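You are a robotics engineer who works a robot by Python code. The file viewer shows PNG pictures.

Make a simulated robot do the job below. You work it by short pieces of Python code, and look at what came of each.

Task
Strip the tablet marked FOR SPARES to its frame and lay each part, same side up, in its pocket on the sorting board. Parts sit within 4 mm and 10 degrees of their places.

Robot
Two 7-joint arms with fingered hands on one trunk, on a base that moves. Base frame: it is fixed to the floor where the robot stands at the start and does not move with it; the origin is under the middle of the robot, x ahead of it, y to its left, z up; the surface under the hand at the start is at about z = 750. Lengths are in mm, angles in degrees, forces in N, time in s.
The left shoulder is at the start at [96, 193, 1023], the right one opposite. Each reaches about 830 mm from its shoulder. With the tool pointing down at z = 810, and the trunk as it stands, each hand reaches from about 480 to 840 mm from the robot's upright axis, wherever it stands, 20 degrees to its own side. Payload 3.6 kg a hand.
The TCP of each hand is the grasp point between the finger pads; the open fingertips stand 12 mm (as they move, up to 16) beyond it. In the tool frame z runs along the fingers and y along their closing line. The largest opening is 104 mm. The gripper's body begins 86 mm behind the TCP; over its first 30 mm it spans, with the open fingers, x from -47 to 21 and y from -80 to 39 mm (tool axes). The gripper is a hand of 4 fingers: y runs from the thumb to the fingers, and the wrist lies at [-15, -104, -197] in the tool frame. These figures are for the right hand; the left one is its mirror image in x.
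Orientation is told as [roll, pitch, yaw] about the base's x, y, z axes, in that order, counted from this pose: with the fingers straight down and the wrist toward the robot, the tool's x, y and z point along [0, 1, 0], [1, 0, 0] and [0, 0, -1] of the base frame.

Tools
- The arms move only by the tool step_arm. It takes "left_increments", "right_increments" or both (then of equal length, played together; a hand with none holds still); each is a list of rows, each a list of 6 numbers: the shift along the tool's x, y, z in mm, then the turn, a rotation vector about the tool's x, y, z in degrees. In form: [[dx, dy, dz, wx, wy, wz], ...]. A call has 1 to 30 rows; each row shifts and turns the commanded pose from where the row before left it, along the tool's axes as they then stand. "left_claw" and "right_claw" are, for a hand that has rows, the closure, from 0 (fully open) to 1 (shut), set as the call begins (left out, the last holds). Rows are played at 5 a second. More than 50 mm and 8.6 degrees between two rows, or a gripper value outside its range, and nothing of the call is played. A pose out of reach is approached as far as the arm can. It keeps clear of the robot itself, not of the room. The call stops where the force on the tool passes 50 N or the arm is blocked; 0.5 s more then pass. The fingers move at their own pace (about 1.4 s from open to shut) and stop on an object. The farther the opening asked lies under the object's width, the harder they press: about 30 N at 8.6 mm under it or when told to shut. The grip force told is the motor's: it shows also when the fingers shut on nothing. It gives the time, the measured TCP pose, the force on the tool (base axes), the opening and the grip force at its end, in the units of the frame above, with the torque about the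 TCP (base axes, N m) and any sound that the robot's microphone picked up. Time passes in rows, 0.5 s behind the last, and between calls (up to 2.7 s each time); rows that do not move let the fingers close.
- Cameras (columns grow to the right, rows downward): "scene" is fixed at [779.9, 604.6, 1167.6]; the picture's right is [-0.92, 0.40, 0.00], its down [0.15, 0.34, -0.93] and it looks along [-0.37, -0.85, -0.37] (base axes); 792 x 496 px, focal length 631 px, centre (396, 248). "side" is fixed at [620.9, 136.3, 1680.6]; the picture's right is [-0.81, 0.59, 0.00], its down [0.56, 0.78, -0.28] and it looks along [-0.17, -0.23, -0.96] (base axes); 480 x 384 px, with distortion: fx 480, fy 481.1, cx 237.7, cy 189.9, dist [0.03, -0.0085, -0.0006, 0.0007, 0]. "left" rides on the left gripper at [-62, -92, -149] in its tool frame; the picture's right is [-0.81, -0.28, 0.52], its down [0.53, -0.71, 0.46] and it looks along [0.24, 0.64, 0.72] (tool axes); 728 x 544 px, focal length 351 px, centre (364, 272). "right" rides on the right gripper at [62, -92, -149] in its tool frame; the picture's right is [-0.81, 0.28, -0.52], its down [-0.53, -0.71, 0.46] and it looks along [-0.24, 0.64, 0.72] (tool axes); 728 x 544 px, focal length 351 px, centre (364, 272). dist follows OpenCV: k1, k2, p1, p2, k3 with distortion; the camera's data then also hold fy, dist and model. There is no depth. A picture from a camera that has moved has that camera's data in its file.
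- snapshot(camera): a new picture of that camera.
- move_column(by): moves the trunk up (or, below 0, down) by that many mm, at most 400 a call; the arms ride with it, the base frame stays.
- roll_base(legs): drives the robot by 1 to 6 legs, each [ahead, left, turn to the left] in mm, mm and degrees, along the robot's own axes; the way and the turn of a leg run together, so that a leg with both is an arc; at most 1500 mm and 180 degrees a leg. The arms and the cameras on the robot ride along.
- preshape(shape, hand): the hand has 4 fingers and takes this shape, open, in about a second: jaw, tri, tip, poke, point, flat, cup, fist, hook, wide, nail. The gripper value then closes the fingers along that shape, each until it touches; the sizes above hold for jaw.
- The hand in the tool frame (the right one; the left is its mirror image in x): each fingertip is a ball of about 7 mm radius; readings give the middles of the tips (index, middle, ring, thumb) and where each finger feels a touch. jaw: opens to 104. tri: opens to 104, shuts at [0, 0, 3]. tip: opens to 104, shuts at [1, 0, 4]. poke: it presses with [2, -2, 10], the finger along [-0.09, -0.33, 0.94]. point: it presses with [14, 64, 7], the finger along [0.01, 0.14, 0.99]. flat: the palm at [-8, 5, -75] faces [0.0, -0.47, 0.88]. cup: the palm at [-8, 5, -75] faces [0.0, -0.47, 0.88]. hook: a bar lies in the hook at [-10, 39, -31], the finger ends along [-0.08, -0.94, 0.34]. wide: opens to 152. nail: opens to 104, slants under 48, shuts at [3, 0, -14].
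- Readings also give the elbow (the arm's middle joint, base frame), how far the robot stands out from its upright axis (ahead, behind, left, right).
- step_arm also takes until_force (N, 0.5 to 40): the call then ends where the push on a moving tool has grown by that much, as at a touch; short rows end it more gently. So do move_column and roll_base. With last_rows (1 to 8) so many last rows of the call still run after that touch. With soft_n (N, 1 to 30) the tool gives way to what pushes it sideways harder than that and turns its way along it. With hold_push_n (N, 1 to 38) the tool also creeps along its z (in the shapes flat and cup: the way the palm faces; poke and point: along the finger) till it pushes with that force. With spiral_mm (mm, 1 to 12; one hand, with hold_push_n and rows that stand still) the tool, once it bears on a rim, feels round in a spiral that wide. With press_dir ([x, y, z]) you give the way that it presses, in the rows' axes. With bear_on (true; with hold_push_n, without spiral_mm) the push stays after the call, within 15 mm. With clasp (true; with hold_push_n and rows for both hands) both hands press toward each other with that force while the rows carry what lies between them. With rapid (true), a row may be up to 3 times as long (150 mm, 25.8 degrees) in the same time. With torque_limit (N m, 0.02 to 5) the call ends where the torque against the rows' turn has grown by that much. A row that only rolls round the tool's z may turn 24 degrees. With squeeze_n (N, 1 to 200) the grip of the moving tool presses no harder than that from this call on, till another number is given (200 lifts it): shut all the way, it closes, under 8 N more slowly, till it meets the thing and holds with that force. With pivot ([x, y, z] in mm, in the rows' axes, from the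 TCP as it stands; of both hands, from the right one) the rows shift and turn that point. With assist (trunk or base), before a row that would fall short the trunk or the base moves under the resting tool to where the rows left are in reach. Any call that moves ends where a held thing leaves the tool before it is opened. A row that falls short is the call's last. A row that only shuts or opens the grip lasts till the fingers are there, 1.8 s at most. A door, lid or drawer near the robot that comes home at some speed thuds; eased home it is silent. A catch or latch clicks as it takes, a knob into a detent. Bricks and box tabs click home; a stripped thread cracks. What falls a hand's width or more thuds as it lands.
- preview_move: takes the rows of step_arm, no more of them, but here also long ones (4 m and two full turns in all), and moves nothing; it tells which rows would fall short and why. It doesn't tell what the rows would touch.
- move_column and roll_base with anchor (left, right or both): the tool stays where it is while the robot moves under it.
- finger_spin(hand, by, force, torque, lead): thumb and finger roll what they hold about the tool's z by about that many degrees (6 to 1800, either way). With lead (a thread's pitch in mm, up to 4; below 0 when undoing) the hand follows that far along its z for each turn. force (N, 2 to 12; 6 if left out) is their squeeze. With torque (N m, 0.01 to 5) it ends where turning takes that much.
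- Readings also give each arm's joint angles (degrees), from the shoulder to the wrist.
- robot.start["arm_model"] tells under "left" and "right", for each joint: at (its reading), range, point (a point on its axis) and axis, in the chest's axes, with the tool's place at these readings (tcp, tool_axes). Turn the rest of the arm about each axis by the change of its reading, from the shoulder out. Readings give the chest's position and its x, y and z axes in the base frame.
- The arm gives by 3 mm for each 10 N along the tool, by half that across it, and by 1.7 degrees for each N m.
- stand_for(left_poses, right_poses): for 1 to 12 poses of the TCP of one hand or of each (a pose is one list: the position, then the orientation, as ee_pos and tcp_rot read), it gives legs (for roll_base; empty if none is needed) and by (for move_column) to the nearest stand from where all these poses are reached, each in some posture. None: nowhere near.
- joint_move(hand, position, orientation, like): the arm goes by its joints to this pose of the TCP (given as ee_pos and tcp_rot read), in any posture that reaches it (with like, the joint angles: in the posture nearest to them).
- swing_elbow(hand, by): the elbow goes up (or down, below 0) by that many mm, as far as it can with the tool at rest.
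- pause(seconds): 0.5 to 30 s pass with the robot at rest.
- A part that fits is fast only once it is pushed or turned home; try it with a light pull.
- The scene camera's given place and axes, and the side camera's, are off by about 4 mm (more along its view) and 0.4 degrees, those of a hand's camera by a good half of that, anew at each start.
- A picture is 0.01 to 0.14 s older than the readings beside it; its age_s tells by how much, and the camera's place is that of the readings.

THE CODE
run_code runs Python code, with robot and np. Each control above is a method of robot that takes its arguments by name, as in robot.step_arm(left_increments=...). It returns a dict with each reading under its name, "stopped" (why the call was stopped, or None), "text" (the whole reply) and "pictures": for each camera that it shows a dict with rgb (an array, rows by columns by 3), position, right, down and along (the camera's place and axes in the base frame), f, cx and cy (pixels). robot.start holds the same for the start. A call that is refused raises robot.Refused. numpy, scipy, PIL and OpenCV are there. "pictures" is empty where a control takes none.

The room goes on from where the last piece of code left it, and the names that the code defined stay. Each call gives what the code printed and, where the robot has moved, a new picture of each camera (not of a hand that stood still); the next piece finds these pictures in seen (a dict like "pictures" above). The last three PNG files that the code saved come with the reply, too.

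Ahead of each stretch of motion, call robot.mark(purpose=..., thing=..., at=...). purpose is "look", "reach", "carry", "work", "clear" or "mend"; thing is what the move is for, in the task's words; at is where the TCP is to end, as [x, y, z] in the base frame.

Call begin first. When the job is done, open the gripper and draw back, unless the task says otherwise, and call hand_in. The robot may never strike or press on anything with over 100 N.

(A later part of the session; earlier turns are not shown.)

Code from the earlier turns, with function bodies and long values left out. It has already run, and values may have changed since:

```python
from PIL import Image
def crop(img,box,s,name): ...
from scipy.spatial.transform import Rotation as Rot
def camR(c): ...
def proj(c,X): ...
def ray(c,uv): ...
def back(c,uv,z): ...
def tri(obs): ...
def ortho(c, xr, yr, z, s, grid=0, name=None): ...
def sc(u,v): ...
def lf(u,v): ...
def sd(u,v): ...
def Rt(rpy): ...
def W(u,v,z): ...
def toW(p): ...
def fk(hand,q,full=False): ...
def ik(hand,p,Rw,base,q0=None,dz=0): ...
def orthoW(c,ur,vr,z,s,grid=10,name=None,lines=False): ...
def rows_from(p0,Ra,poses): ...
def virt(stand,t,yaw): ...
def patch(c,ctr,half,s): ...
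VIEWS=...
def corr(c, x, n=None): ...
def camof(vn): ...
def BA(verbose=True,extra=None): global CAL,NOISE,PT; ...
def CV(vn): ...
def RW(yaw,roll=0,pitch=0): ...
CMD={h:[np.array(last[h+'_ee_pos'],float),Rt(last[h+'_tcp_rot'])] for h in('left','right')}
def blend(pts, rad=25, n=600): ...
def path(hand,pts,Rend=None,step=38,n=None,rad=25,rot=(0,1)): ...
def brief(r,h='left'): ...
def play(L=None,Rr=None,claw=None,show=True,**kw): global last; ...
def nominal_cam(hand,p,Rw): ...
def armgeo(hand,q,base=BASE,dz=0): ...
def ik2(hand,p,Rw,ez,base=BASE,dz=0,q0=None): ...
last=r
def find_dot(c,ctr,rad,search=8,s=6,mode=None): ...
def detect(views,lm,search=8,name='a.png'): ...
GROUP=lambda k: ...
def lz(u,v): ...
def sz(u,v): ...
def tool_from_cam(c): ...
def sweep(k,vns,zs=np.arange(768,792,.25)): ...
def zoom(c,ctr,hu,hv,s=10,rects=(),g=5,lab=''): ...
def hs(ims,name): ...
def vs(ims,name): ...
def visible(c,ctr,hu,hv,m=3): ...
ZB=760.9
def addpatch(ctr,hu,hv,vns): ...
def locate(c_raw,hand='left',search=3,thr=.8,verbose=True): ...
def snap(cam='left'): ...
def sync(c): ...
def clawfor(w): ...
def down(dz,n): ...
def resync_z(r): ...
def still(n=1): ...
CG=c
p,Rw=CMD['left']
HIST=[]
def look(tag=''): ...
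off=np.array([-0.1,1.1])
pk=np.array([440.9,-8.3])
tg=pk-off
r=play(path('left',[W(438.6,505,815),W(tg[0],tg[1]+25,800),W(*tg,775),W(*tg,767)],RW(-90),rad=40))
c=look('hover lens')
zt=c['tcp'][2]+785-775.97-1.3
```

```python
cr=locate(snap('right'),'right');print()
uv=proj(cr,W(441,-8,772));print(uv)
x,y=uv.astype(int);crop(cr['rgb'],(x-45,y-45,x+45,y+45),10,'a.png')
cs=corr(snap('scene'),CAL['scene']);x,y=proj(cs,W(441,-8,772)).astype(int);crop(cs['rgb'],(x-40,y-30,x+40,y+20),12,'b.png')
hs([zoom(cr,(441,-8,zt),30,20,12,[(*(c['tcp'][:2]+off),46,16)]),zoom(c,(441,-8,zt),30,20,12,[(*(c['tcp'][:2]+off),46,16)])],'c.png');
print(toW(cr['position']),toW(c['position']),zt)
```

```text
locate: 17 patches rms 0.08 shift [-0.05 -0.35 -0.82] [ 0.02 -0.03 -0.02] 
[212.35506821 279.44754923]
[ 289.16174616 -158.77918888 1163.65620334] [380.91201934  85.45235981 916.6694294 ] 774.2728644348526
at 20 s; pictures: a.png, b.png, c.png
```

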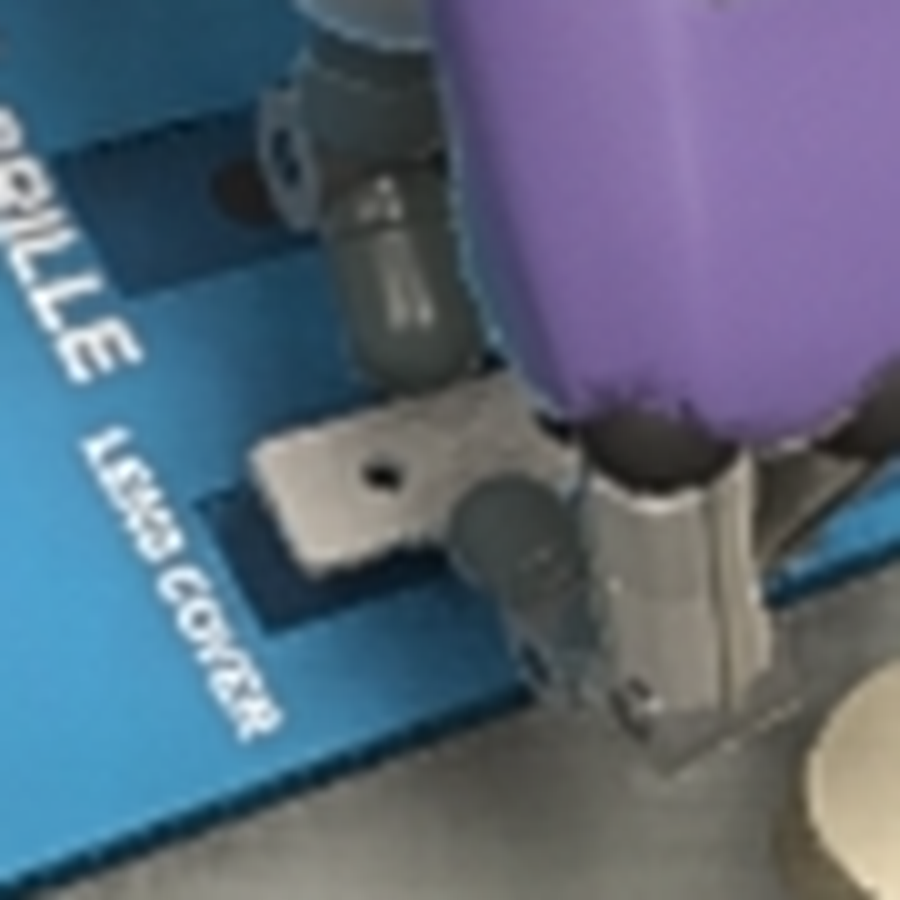

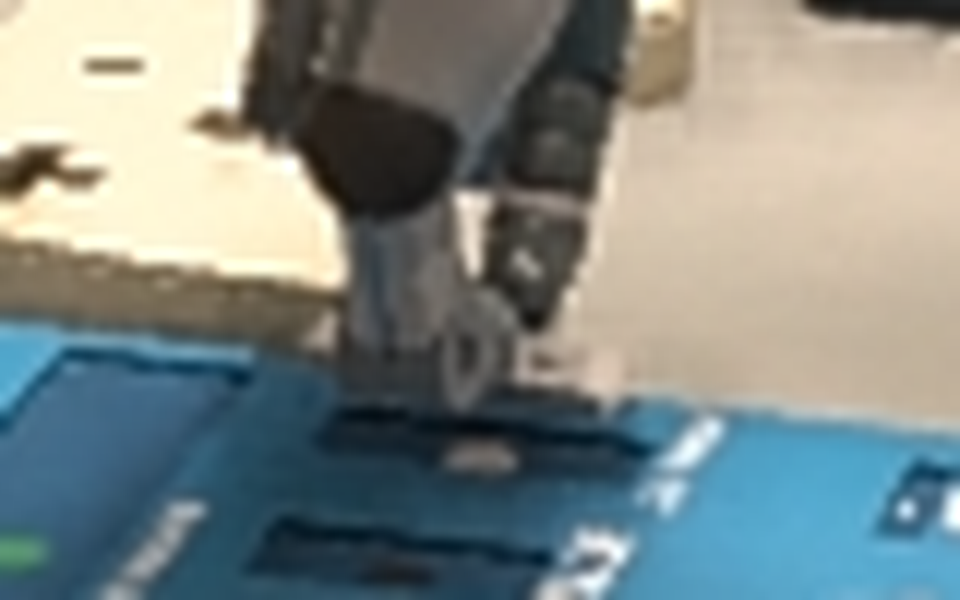

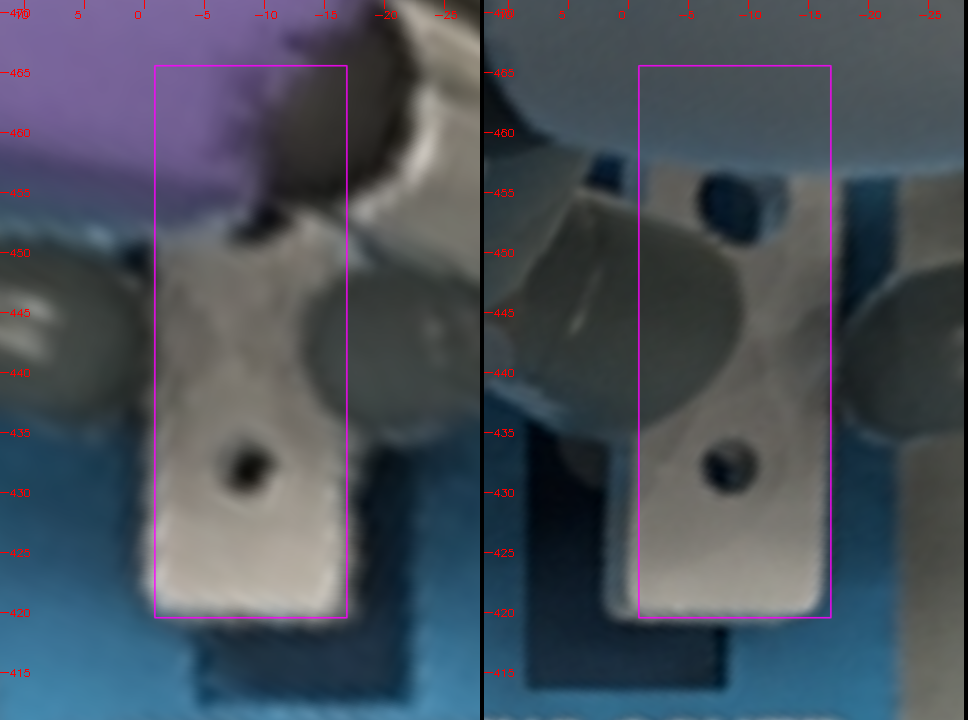

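```python
def rel(d,yaw=0,n=3,first=.6):
    # lateral part is done early, then straight down
    p,Rw=CMD['left'];out=[]
    for i in range(1,n+1):
        t=i/n;a=min(1,t/first)
        out.append((p+W(d[0]*a,d[1]*a,d[2]*t),Rot.from_euler('z',yaw*a,degrees=True).as_matrix()@Rw))
    return out
r=play(rel((-2.1,.6,-9),2.5,3))
c=look('low lens');cr=locate(snap('right'),'right')
zt=c['tcp'][2]+7.75
hs([zoom(cr,(441,-8,zt),30,20,12,[(*pk,46,16)]),zoom(c,(441,-8,zt),30,20,12,[(*pk,46,16)])],'c.png');
```

```text
t 20.6 tcpW [440.6  -9.2 757.5] cmdW [438.9  -8.8 758. ] rot [-0.1, 0.2, -128.5] F [-0.4  0.  -0.1] w 9.6 grip 4.8 tips [-2.7, 12.1, -13.1] [-2.1, -15.6, -14.6] stop None
   > left_touch: [[1.2, 6.9, -6.6], -, -, [2.1, -8.8, -7.0]]
   > left joints allow a turn about the tool's z of: [40.0, -20.0]
locate: 11 patches rms 0.19 shift [ 1.27  0.36 -1.03] [-0.04 -0.03 -0.01] TCP [440.15  -9.34 756.58] rpy [-2.700e-01  6.000e-02 -8.747e+01] cmd [438.9  -8.8 758. ]
locate: 17 patches rms 0.08 shift [-0.04 -0.32 -0.82] [ 0.01 -0.03 -0.02]
at 21 s; pictures: scene, left, side, c.png
```

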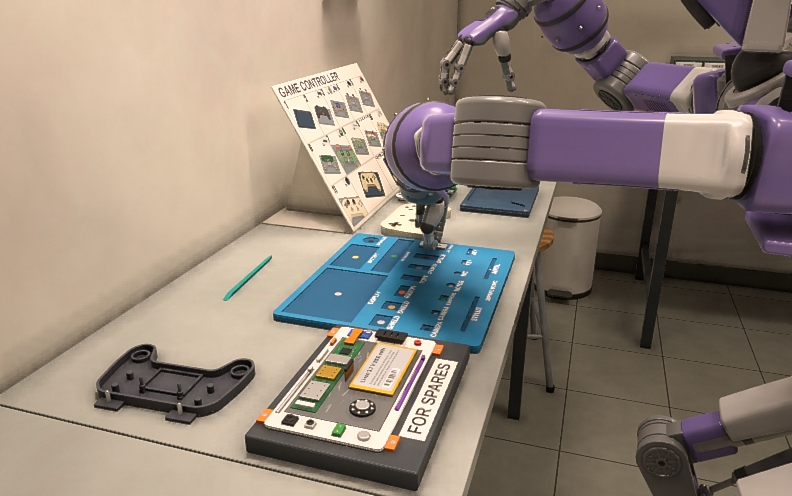

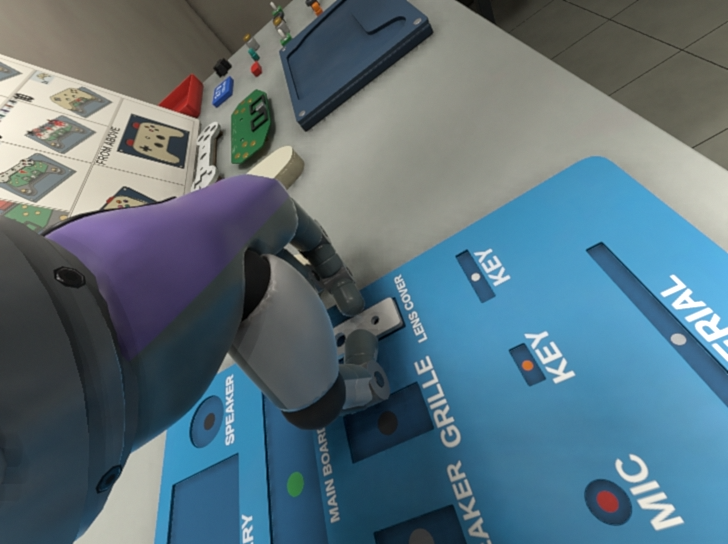

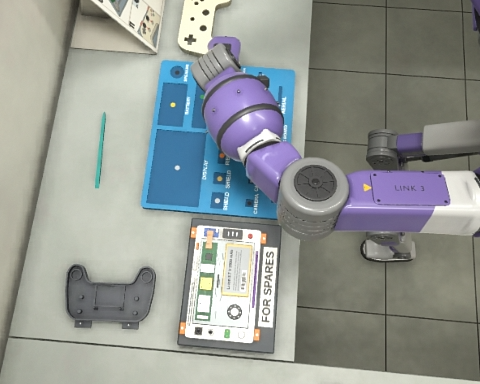

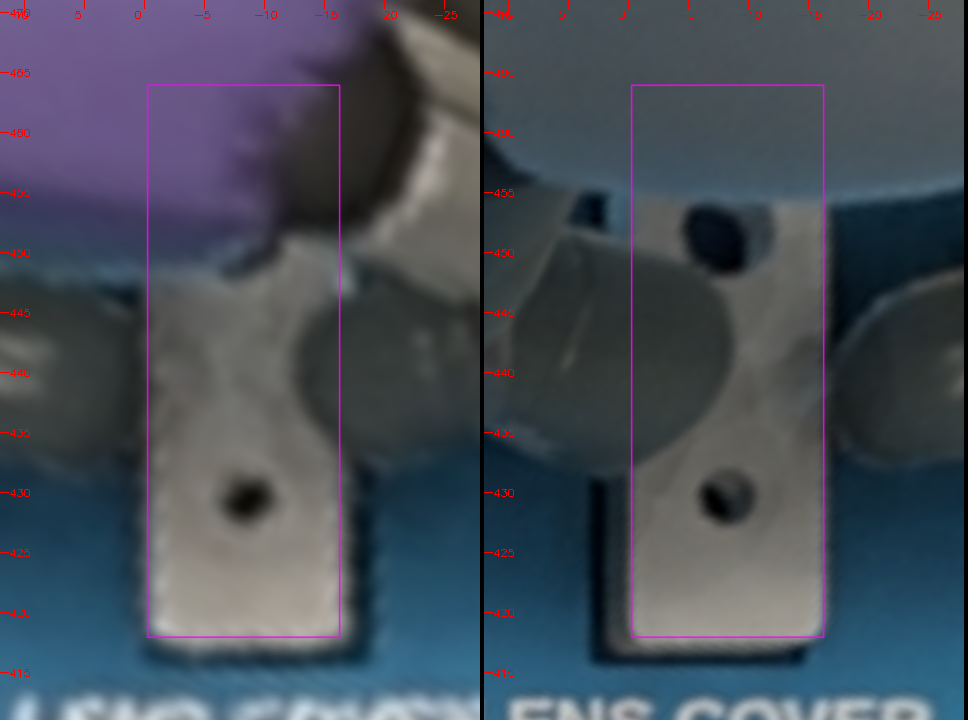

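```python
def touch(dz,n,f=1.5,lat=(0,0)):
    z0=CMD['left'][0][2];m0=last['left_ee_pos'][2]
    L=rel((lat[0],lat[1],-dz),0,n,first=min(1,2/n))
    r=play(L,until_force=f)
    return r
z0=c['tcp'][2]
r=touch(4.2,6,1.5,(.3,0))
c=look('touch lens')
robot.mark(purpose='clear',thing='lens cover',at=[float(x) for x in W(*c['tcp'])])
if c['tcp'][2]<755.3:
    r=play(still(2),claw=clawfor(19))
    c=look('open lens');cr=locate(snap('right'),'right')
hs([zoom(cr,(441,-8,761.2),30,20,12,[(*pk,46,16)]),zoom(c,(441,-8,761.2),30,20,12,[(*pk,46,16)])],'c.png');
```

```text
t 22.4 tcpW [440.9  -8.1 754.7] cmdW [439.2  -8.8 753.8] rot [-0.1, 0.2, -128.5] F [ 0.3 -0.9 -1. ] w 9.7 grip 5.3 tips [-2.7, 12.1, -13.1] [-2.1, -15.6, -14.6] stop stopped in row 6 (left hand): the force on the tool changed by as much as was asked; the commanded pose now lies on the row's line, as far along as the tool got
   > left_touch: [[0.3, 5.8, -7.7], -, -, [1.3, -8.7, -6.6]]
   > left joints allow a turn about the tool's z of: [40.0, -20.0]
   > stopped in row 6 (left hand): the force on the tool changed by as much as was asked; the commanded pose now lies on the row's line, as far along as the tool got
locate: 11 patches rms 1.42 shift [ 1.17  0.49 -1.2 ] [-0.05 -0.01  0.03] TCP [440.34  -8.62 754.67] rpy [-3.000e-01  7.000e-02 -8.749e+01] cmd [439.2  -8.8 753.8]
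t 23.6 tcpW [440.9  -8.1 754.7] cmdW [439.2  -8.8 753.8] rot [-0.1, 0.2, -128.5] F [ 0.5 -0.9  0.8] w 17.5 grip 0.2 tips [-2.8, 15.7, -12.2] [-1.4, -17.6, -15.6] stop None
   > left_mean force: [0.04, -0.03, 0.14]
   > left joints allow a turn about the tool's z of: [40.0, -20.0]
locate: 11 patches rms 1.41 shift [ 1.1   0.51 -1.24] [-0.05 -0.01  0.04] TCP [440.42  -8.61 754.74] rpy [-2.90e-01  7.00e-02 -8.75e+01] cmd [439.2  -8.8 753.8]
locate: 17 patches rms 0.08 shift [-0.04 -0.35 -0.77] [ 0.02 -0.03 -0.02]
at 24 s; pictures: scene, left, side, c.png
```

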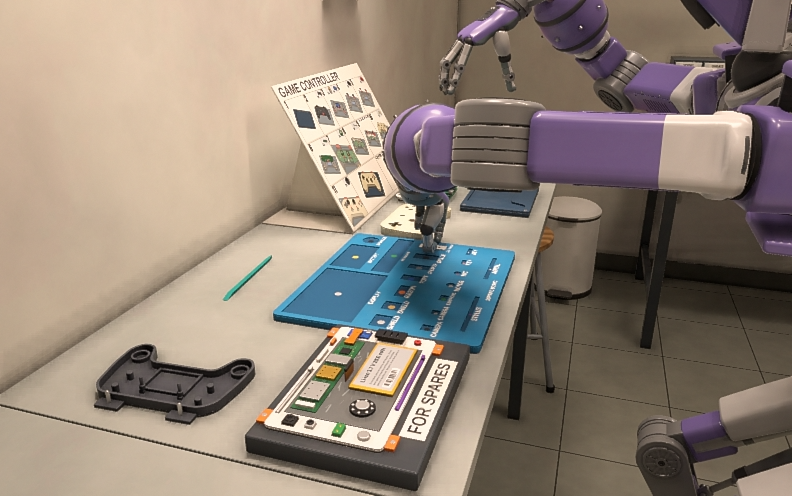

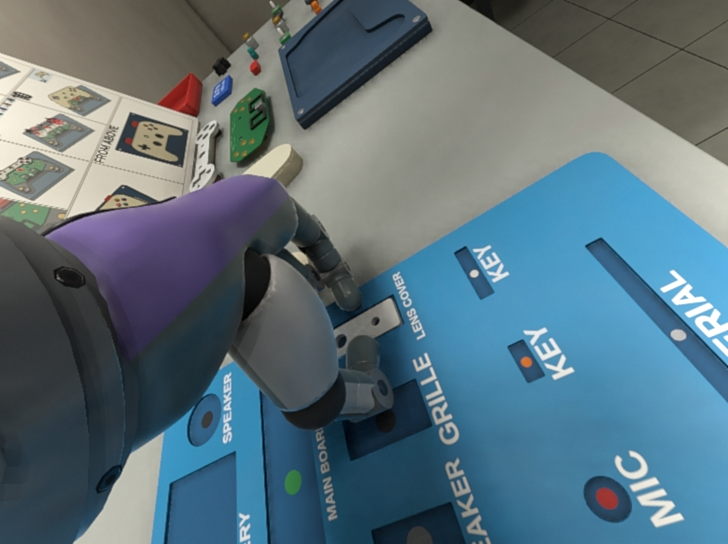

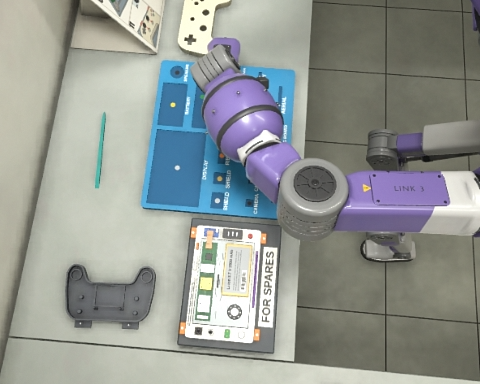

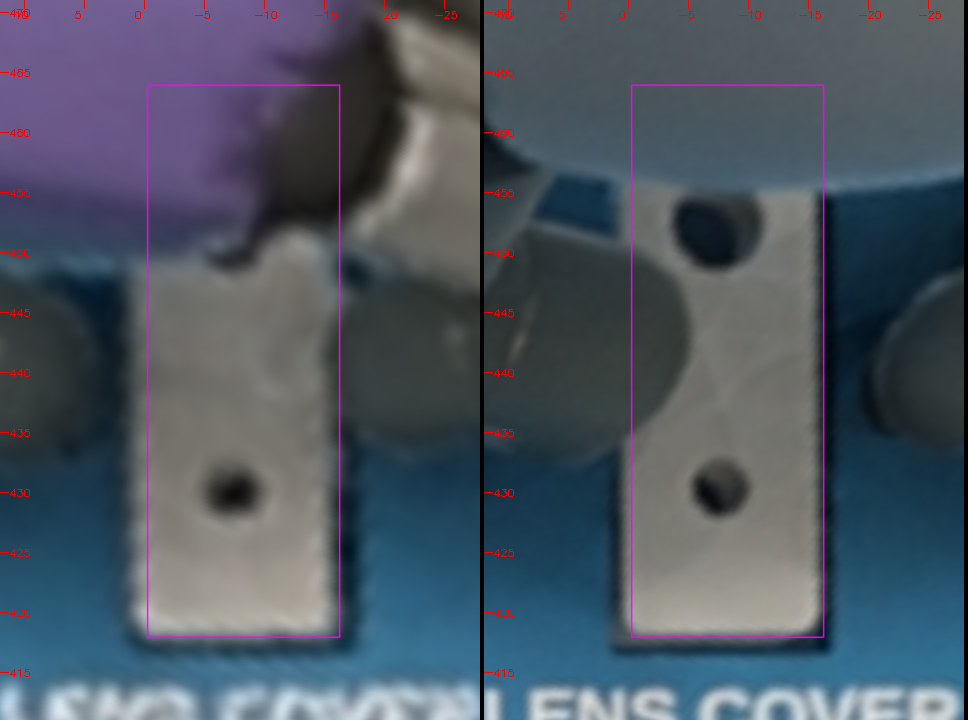

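```python
VIEWS['scene2']=snap('scene')
hs([zoom(CV(n),(410,342,785.5),55,22,6,[(403.7,338.5,38,19)],lab=n) for n in('left1','right0','left2','scene2','side2')],'a.png');
s_=VIEWS['scene2']['rgb'];crop(s_,(260,320,440,450),7,'b.png')
```

```text
at 24 s; pictures: a.png, b.png
```

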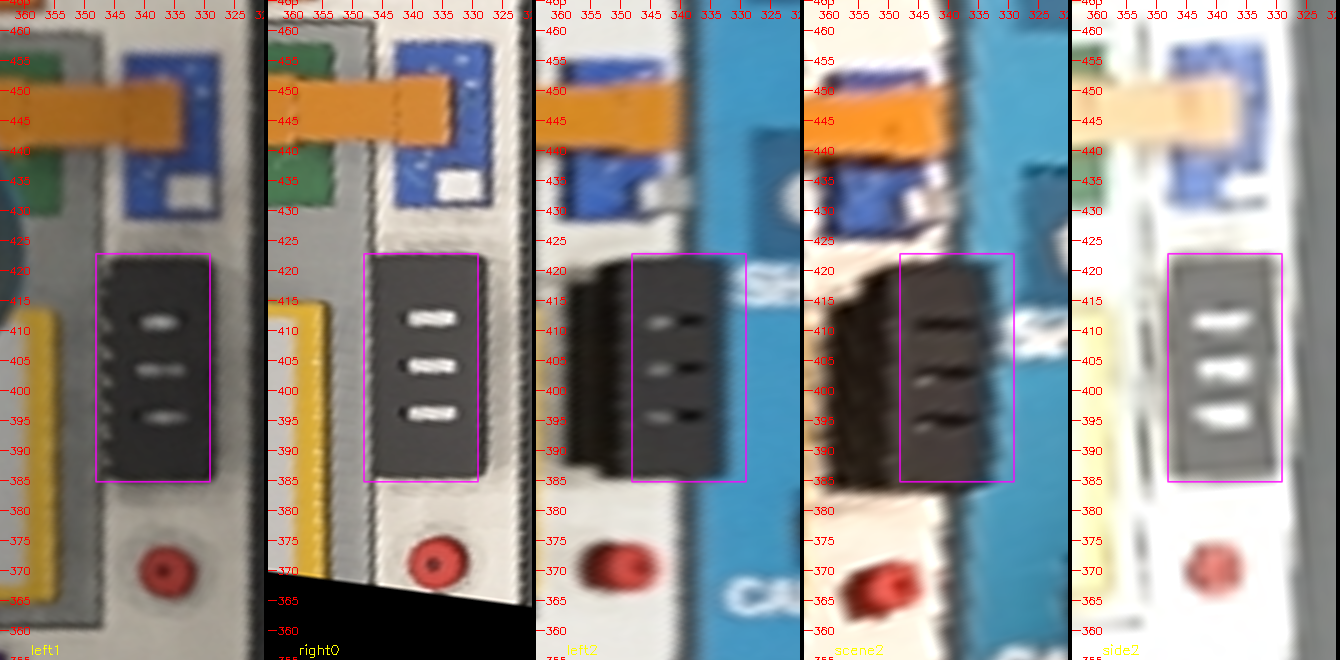

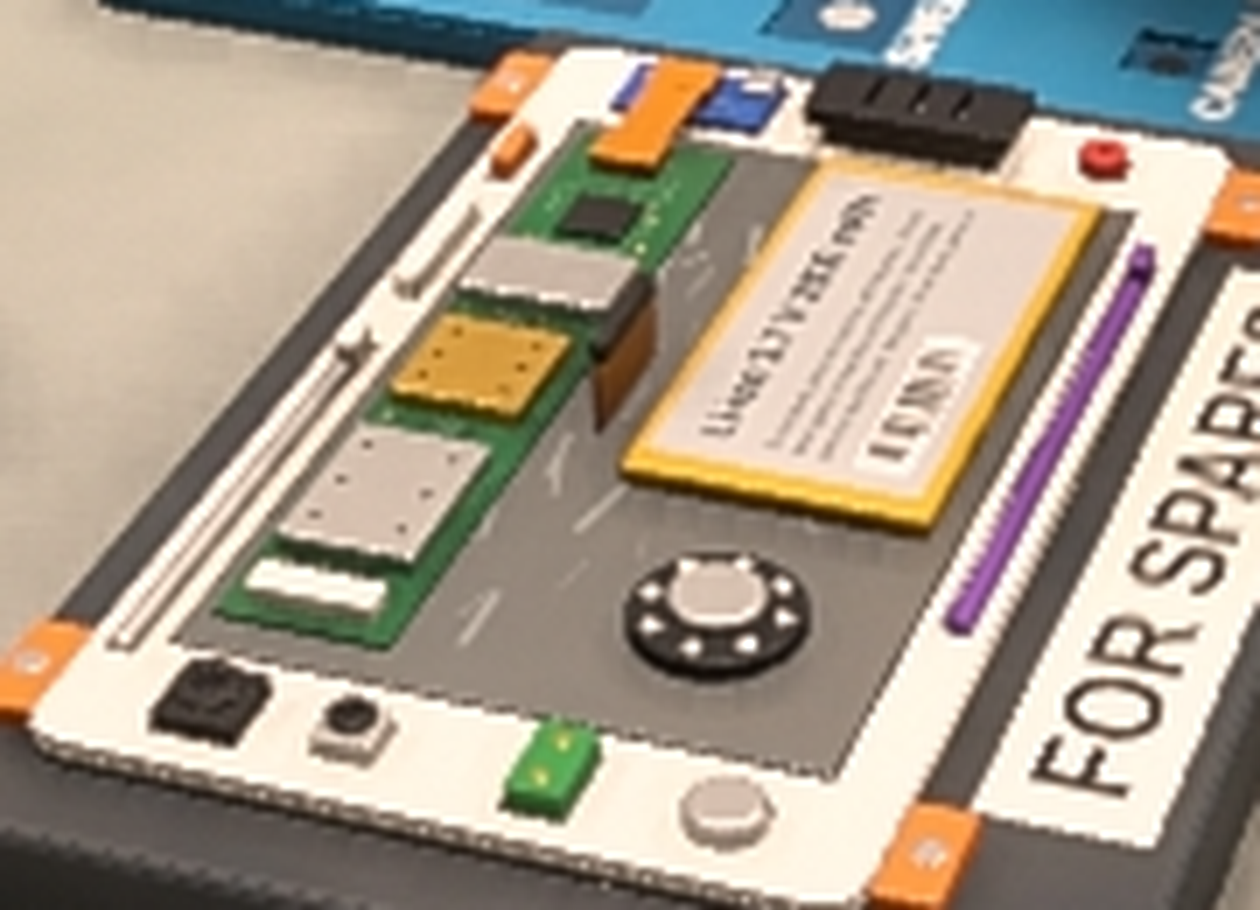

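```python
sync(c)
robot.mark(purpose='reach',thing='ribbon',at=[float(x) for x in W(446.7,355.3,786)])
p=c['tcp']
Lp=path('left',[W(p[0],p[1],785),W(446.7,335,812),W(446.7,355.3,800),W(446.7,355.3,786)],RW(0),rad=30,rot=(.06,.95));print(len(Lp))
print(robot.preview_move(left_increments=rows_from(*CMD['left'],Lp))['text'].split('\n')[0])
r=play(Lp);print(r['left_joint angles'],toW(r['left_elbow']))
c=look('hover ribbon');VIEWS['left3']=c0=snap()
crop(c['rgb'],(290,250,470,420),6,'a.png')
cs=corr(snap('scene'),CAL['scene'])
hs([zoom(x,(446,353,782),14,26,12,[(445.7,352.7,11.5,35)]) for x in (c,CV('left0'))],'b.png');
```

```text
15
every row is in reach
t 26.9 tcpW [444.8 354.4 786.3] cmdW [446.7 355.3 786. ] rot [0.1, -0.1, -41.1] F [-0.7  1.1 -0.4] w 18.8 grip 0.1 tips [-2.2, 16.9, -12.8] [-1.4, -17.6, -15.6] stop None
   > left joints allow a turn about the tool's z of: [200.0, -130.0]
[146.3, 64.1, -120.4, 115.4, 57.8, -53.9, 64.6] [ 134.15335612  564.20712247 1058.4       ]
locate: 8 patches rms 0.03 shift [ 0.12  1.87 -0.51] [-0.03  0.01 -0.03] TCP [444.64 355.49 787.14] rpy [-0.1  -0.16 -0.13] cmd [446.7 355.3 786. ]
at 27 s; pictures: scene, left, side, a.png, b.png
```

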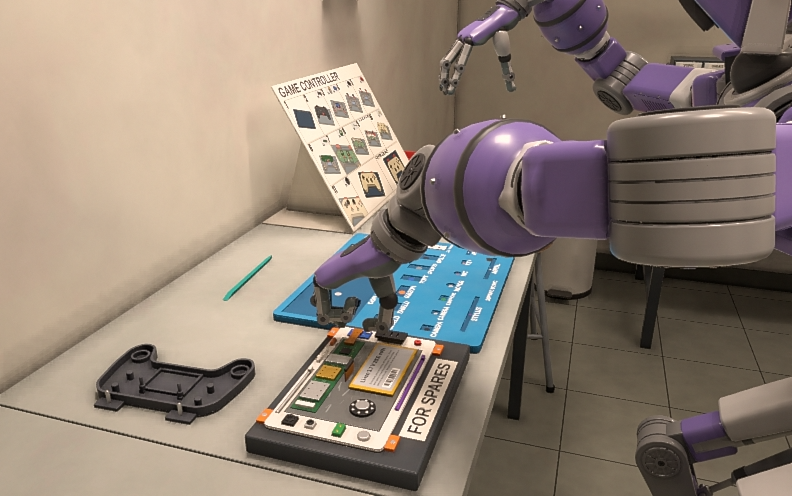

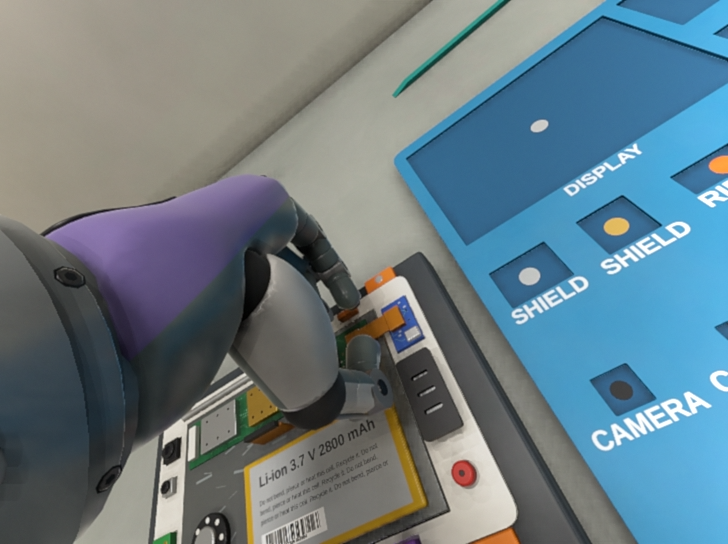

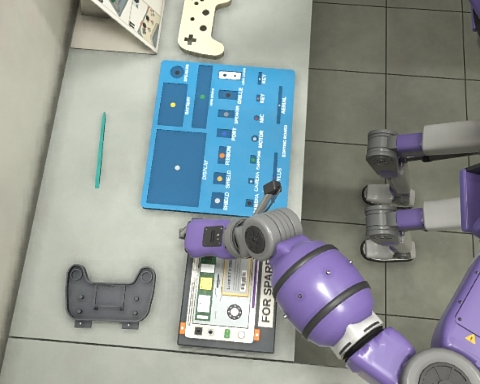

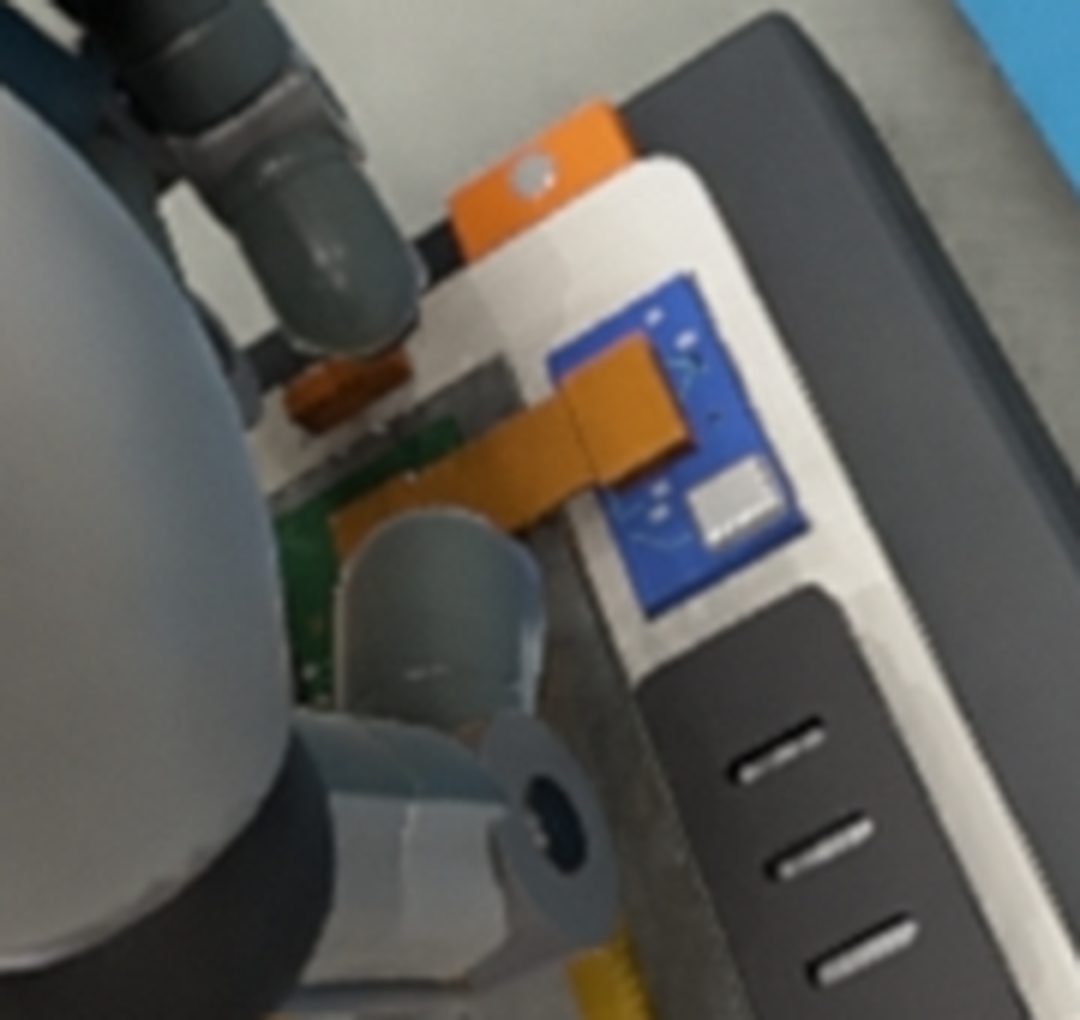

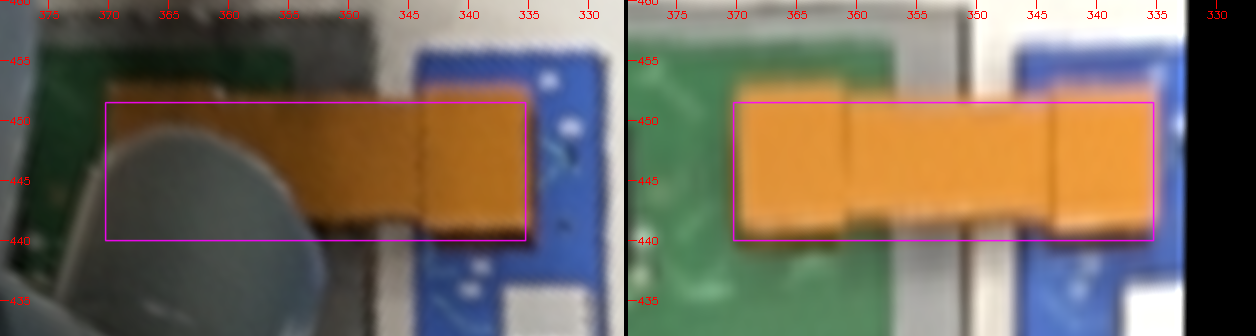

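```python
def descend(c,tgt,yaw=None,claw=None,f=2.5,fr=None,tilt=True):
    d=np.array(tgt,float)-c['tcp'];p,Rw=CMD['left']
    dR=np.zeros(3) if yaw is None else Rot.from_matrix(RW(yaw)@c['R'].T).as_rotvec()
    fr=fr or ([.25,.55,.77,.9,.96,1] if abs(d[2])>8 else [.35,.65,.85,1])
    L=[]
    for i,t in enumerate(fr):
        a=min(1,(i+1)/2)
        L.append((p+W(d[0]*a,d[1]*a,d[2]*t),Rot.from_rotvec(dR*a).as_matrix()@Rw))
    r=play(L,claw=claw,until_force=f) if f else play(L,claw=claw)
    return r
def view(c,name='a.png'): crop(c['rgb'],(290,255,450,405),6,name)
robot.mark(purpose='reach',thing='ribbon',at=[float(x) for x in W(448,356,772.8)])
r=descend(c,(448,356,772.8),0)
c=look('at ribbon');view(c)
```

```text
t 28.3 tcpW [448.2 357.3 772.8] cmdW [450.1 355.8 771.7] rot [0.1, -0.2, -41.3] F [-0.7 -0.4 -0.2] w 18.8 grip 0.1 tips [-2.2, 16.9, -12.8] [-1.4, -17.6, -15.6] stop None
   > left joints allow a turn about the tool's z of: [190.0, -150.0]
locate: 7 patches rms 0.05 shift [-0.26  1.65 -0.44] [-0.02  0.01 -0.07] TCP [448.66 355.48 771.73] rpy [-0.1  -0.04 -0.2 ] cmd [450.06 355.81 771.66]
at 28 s; pictures: scene, left, side, a.png
```

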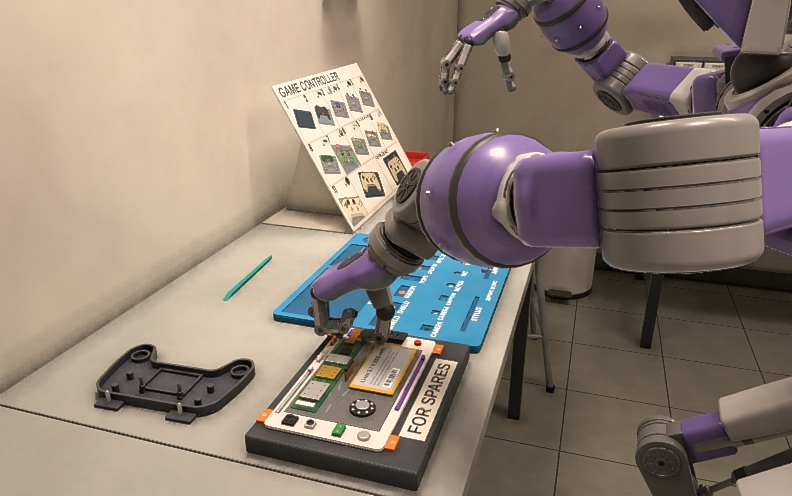

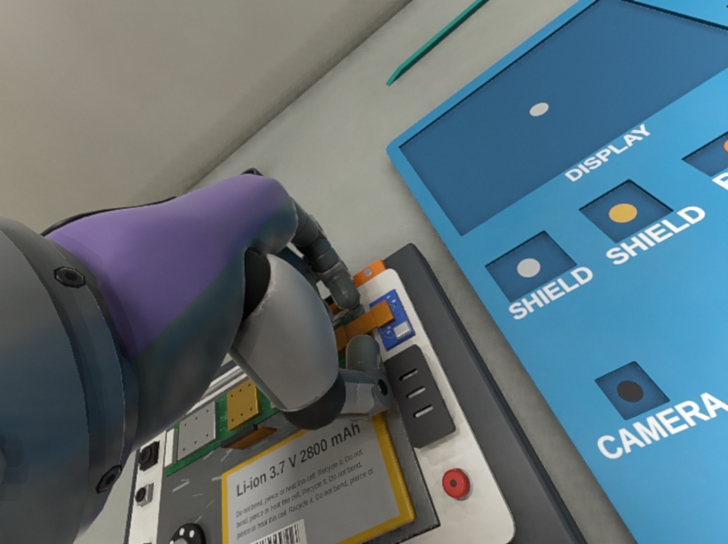

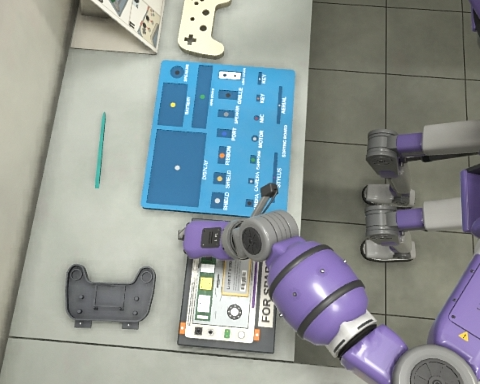

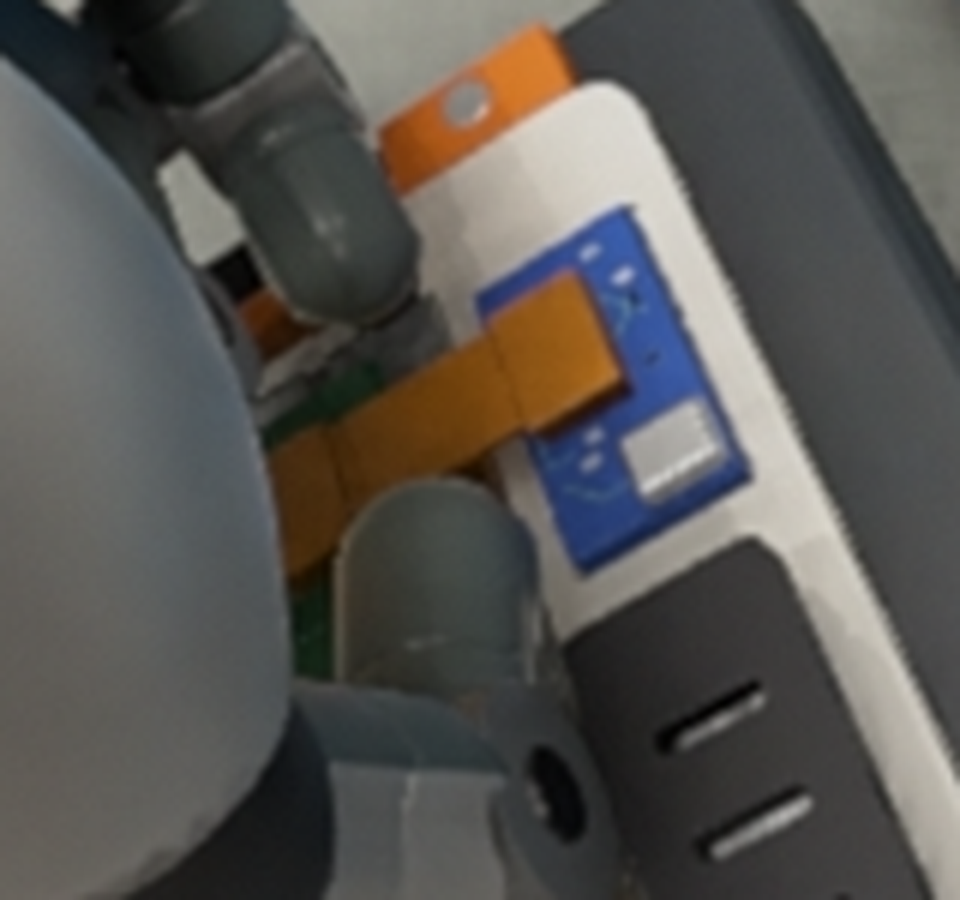

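```python
def grip(sq=6,n=2):
    r=play(still(n),claw=1.0,squeeze_n=sq);return r
def lift(ds=(3,8,15,23)):
    p,Rw=CMD['left'];return play([(p+[0,0,d],Rw) for d in ds])
def mark(purpose,thing,t): robot.mark(purpose=purpose,thing=thing,at=[float(x) for x in W(*t)])
def both(r):
    t=r.get('left_touch');return t is not None and 'left_touch' in r['text'] and [l for l in r['text'].split('\n') if l.startswith('left_touch')][0].count('[')>=3
mark('work','ribbon',c['tcp'])
r=grip(6);CG=look('grip ribbon');view(CG);print(r.get('left_touch'),both(r))
```

```text
t 29.8 tcpW [448.9 356.7 772.7] cmdW [450.1 355.8 771.7] rot [0.0, -0.2, -41.2] F [0.6 0.9 2.5] w 4.3 grip 4.7 tips [-4.2, 7.4, -14.8] [-3.0, -11.8, -16.2] stop None
   > left_mean force: [0.82, -0.24, 1.13]
   > left_touch: [[-4.8, 1.6, -10.2], -, -, [-2.6, -6.8, -9.2]]
   > left joints allow a turn about the tool's z of: [190.0, -150.0]
locate: 7 patches rms 0.04 shift [-0.66  0.88 -0.73] [-0.01 -0.   -0.03] TCP [449.12 355.58 772.7 ] rpy [-0.07 -0.12 -0.16] cmd [450.06 355.81 771.66]
[[-4.8, 1.6, -10.2], None, None, [-2.6, -6.8, -9.2]] True
at 30 s; pictures: scene, left, side, a.png
```

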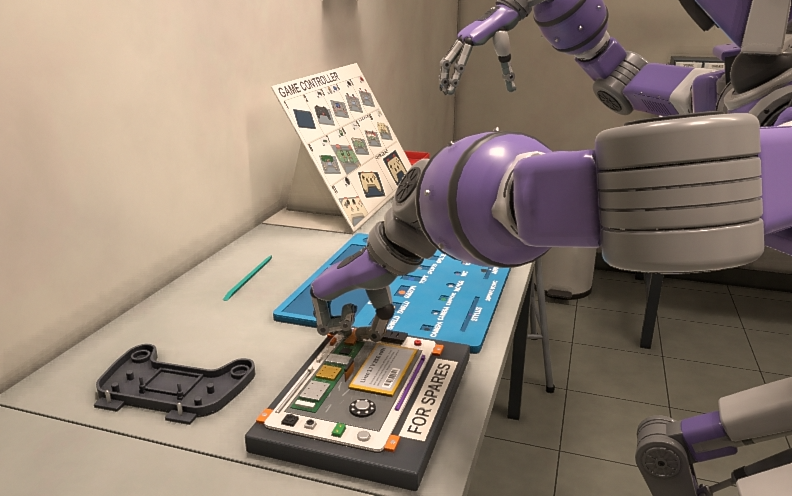

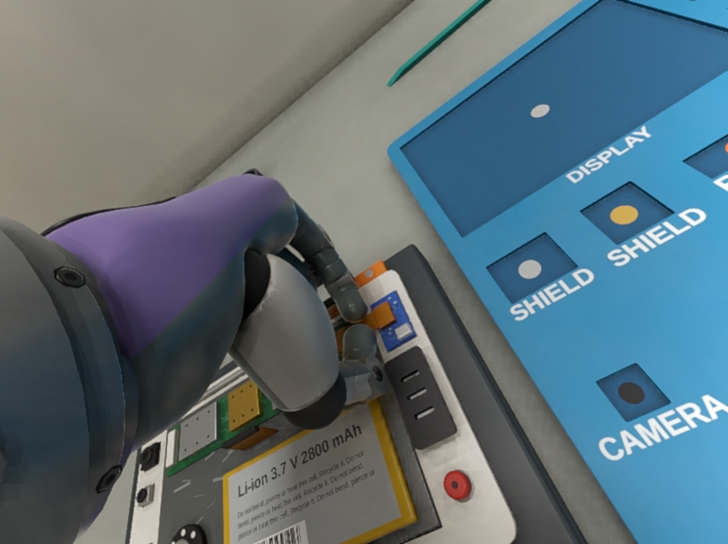

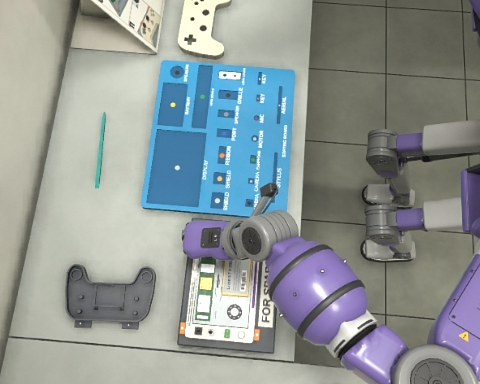

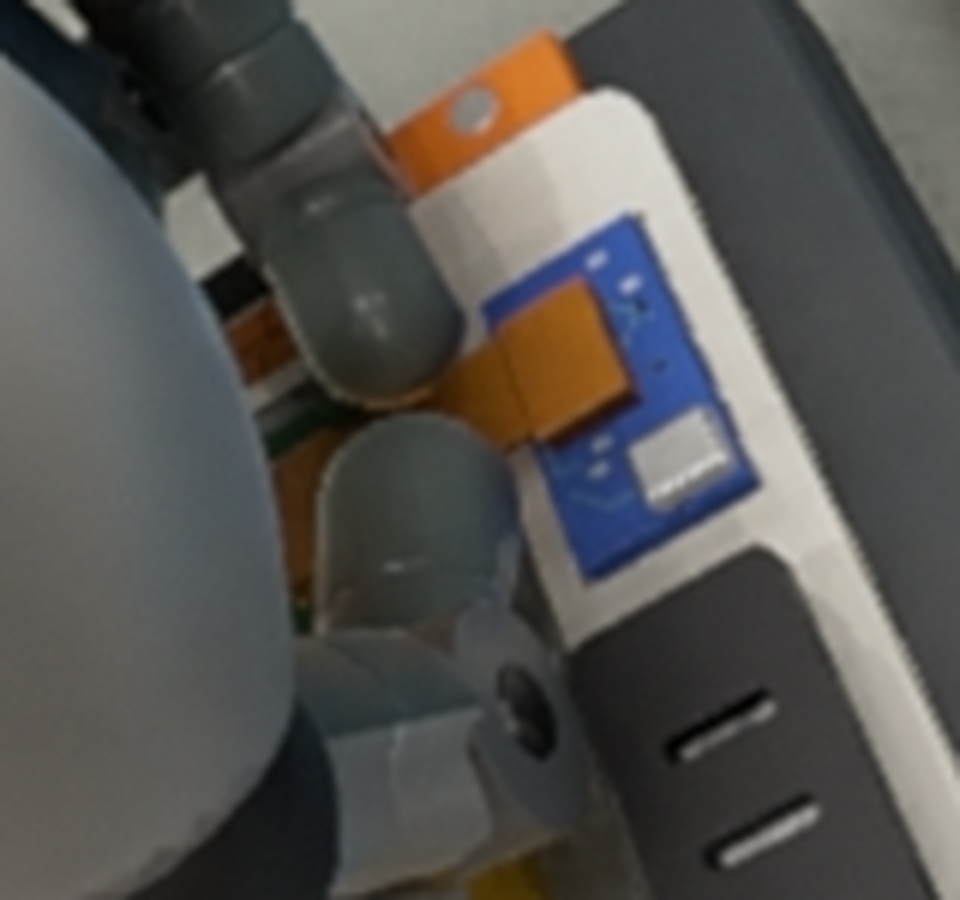

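```python
mark('carry','ribbon',CG['tcp']+[0,0,18])
r=lift((3,7,12,18));c=look('lift ribbon');view(c)
def held(c,CG,ctr,size,hu,hv,dz=0,s=12,others=()):
    o=np.array(ctr)+c['tcp']-CG['tcp']+[0,0,dz];print('expected',o.round(1))
    return [zoom(x,o,hu,hv,s,[(o[0],o[1],*size)]) for x in (c,*others)]
hs(held(c,CG,(447,352.5,782),(12,35),14,26,others=[corr(snap('scene'),CAL['scene'])]),'b.png');
```

```text
t 31.1 tcpW [448.9 354.9 790.2] cmdW [450.1 355.8 789.7] rot [-0.1, -0.1, -41.2] F [-0.6  0.1 -0.6] w 1.5 grip 4.9 tips [-4.0, 6.2, -12.3] [-1.6, -12.4, -14.3] stop None
   > left_touch: [[-2.2, 0.7, -7.5], -, -, [-4.1, -9.2, -8.0]]
   > left joints allow a turn about the tool's z of: [190.0, -140.0]
   > heard: pop
locate: 8 patches rms 0.04 shift [-0.13  1.08 -0.64] [-0.03  0.01  0.  ] TCP [448.83 354.82 789.27] rpy [-0.12 -0.14 -0.19] cmd [450.06 355.81 789.66]
expected [446.7 351.7 798.6]
at 31 s; pictures: scene, left, side, a.png, b.png
```

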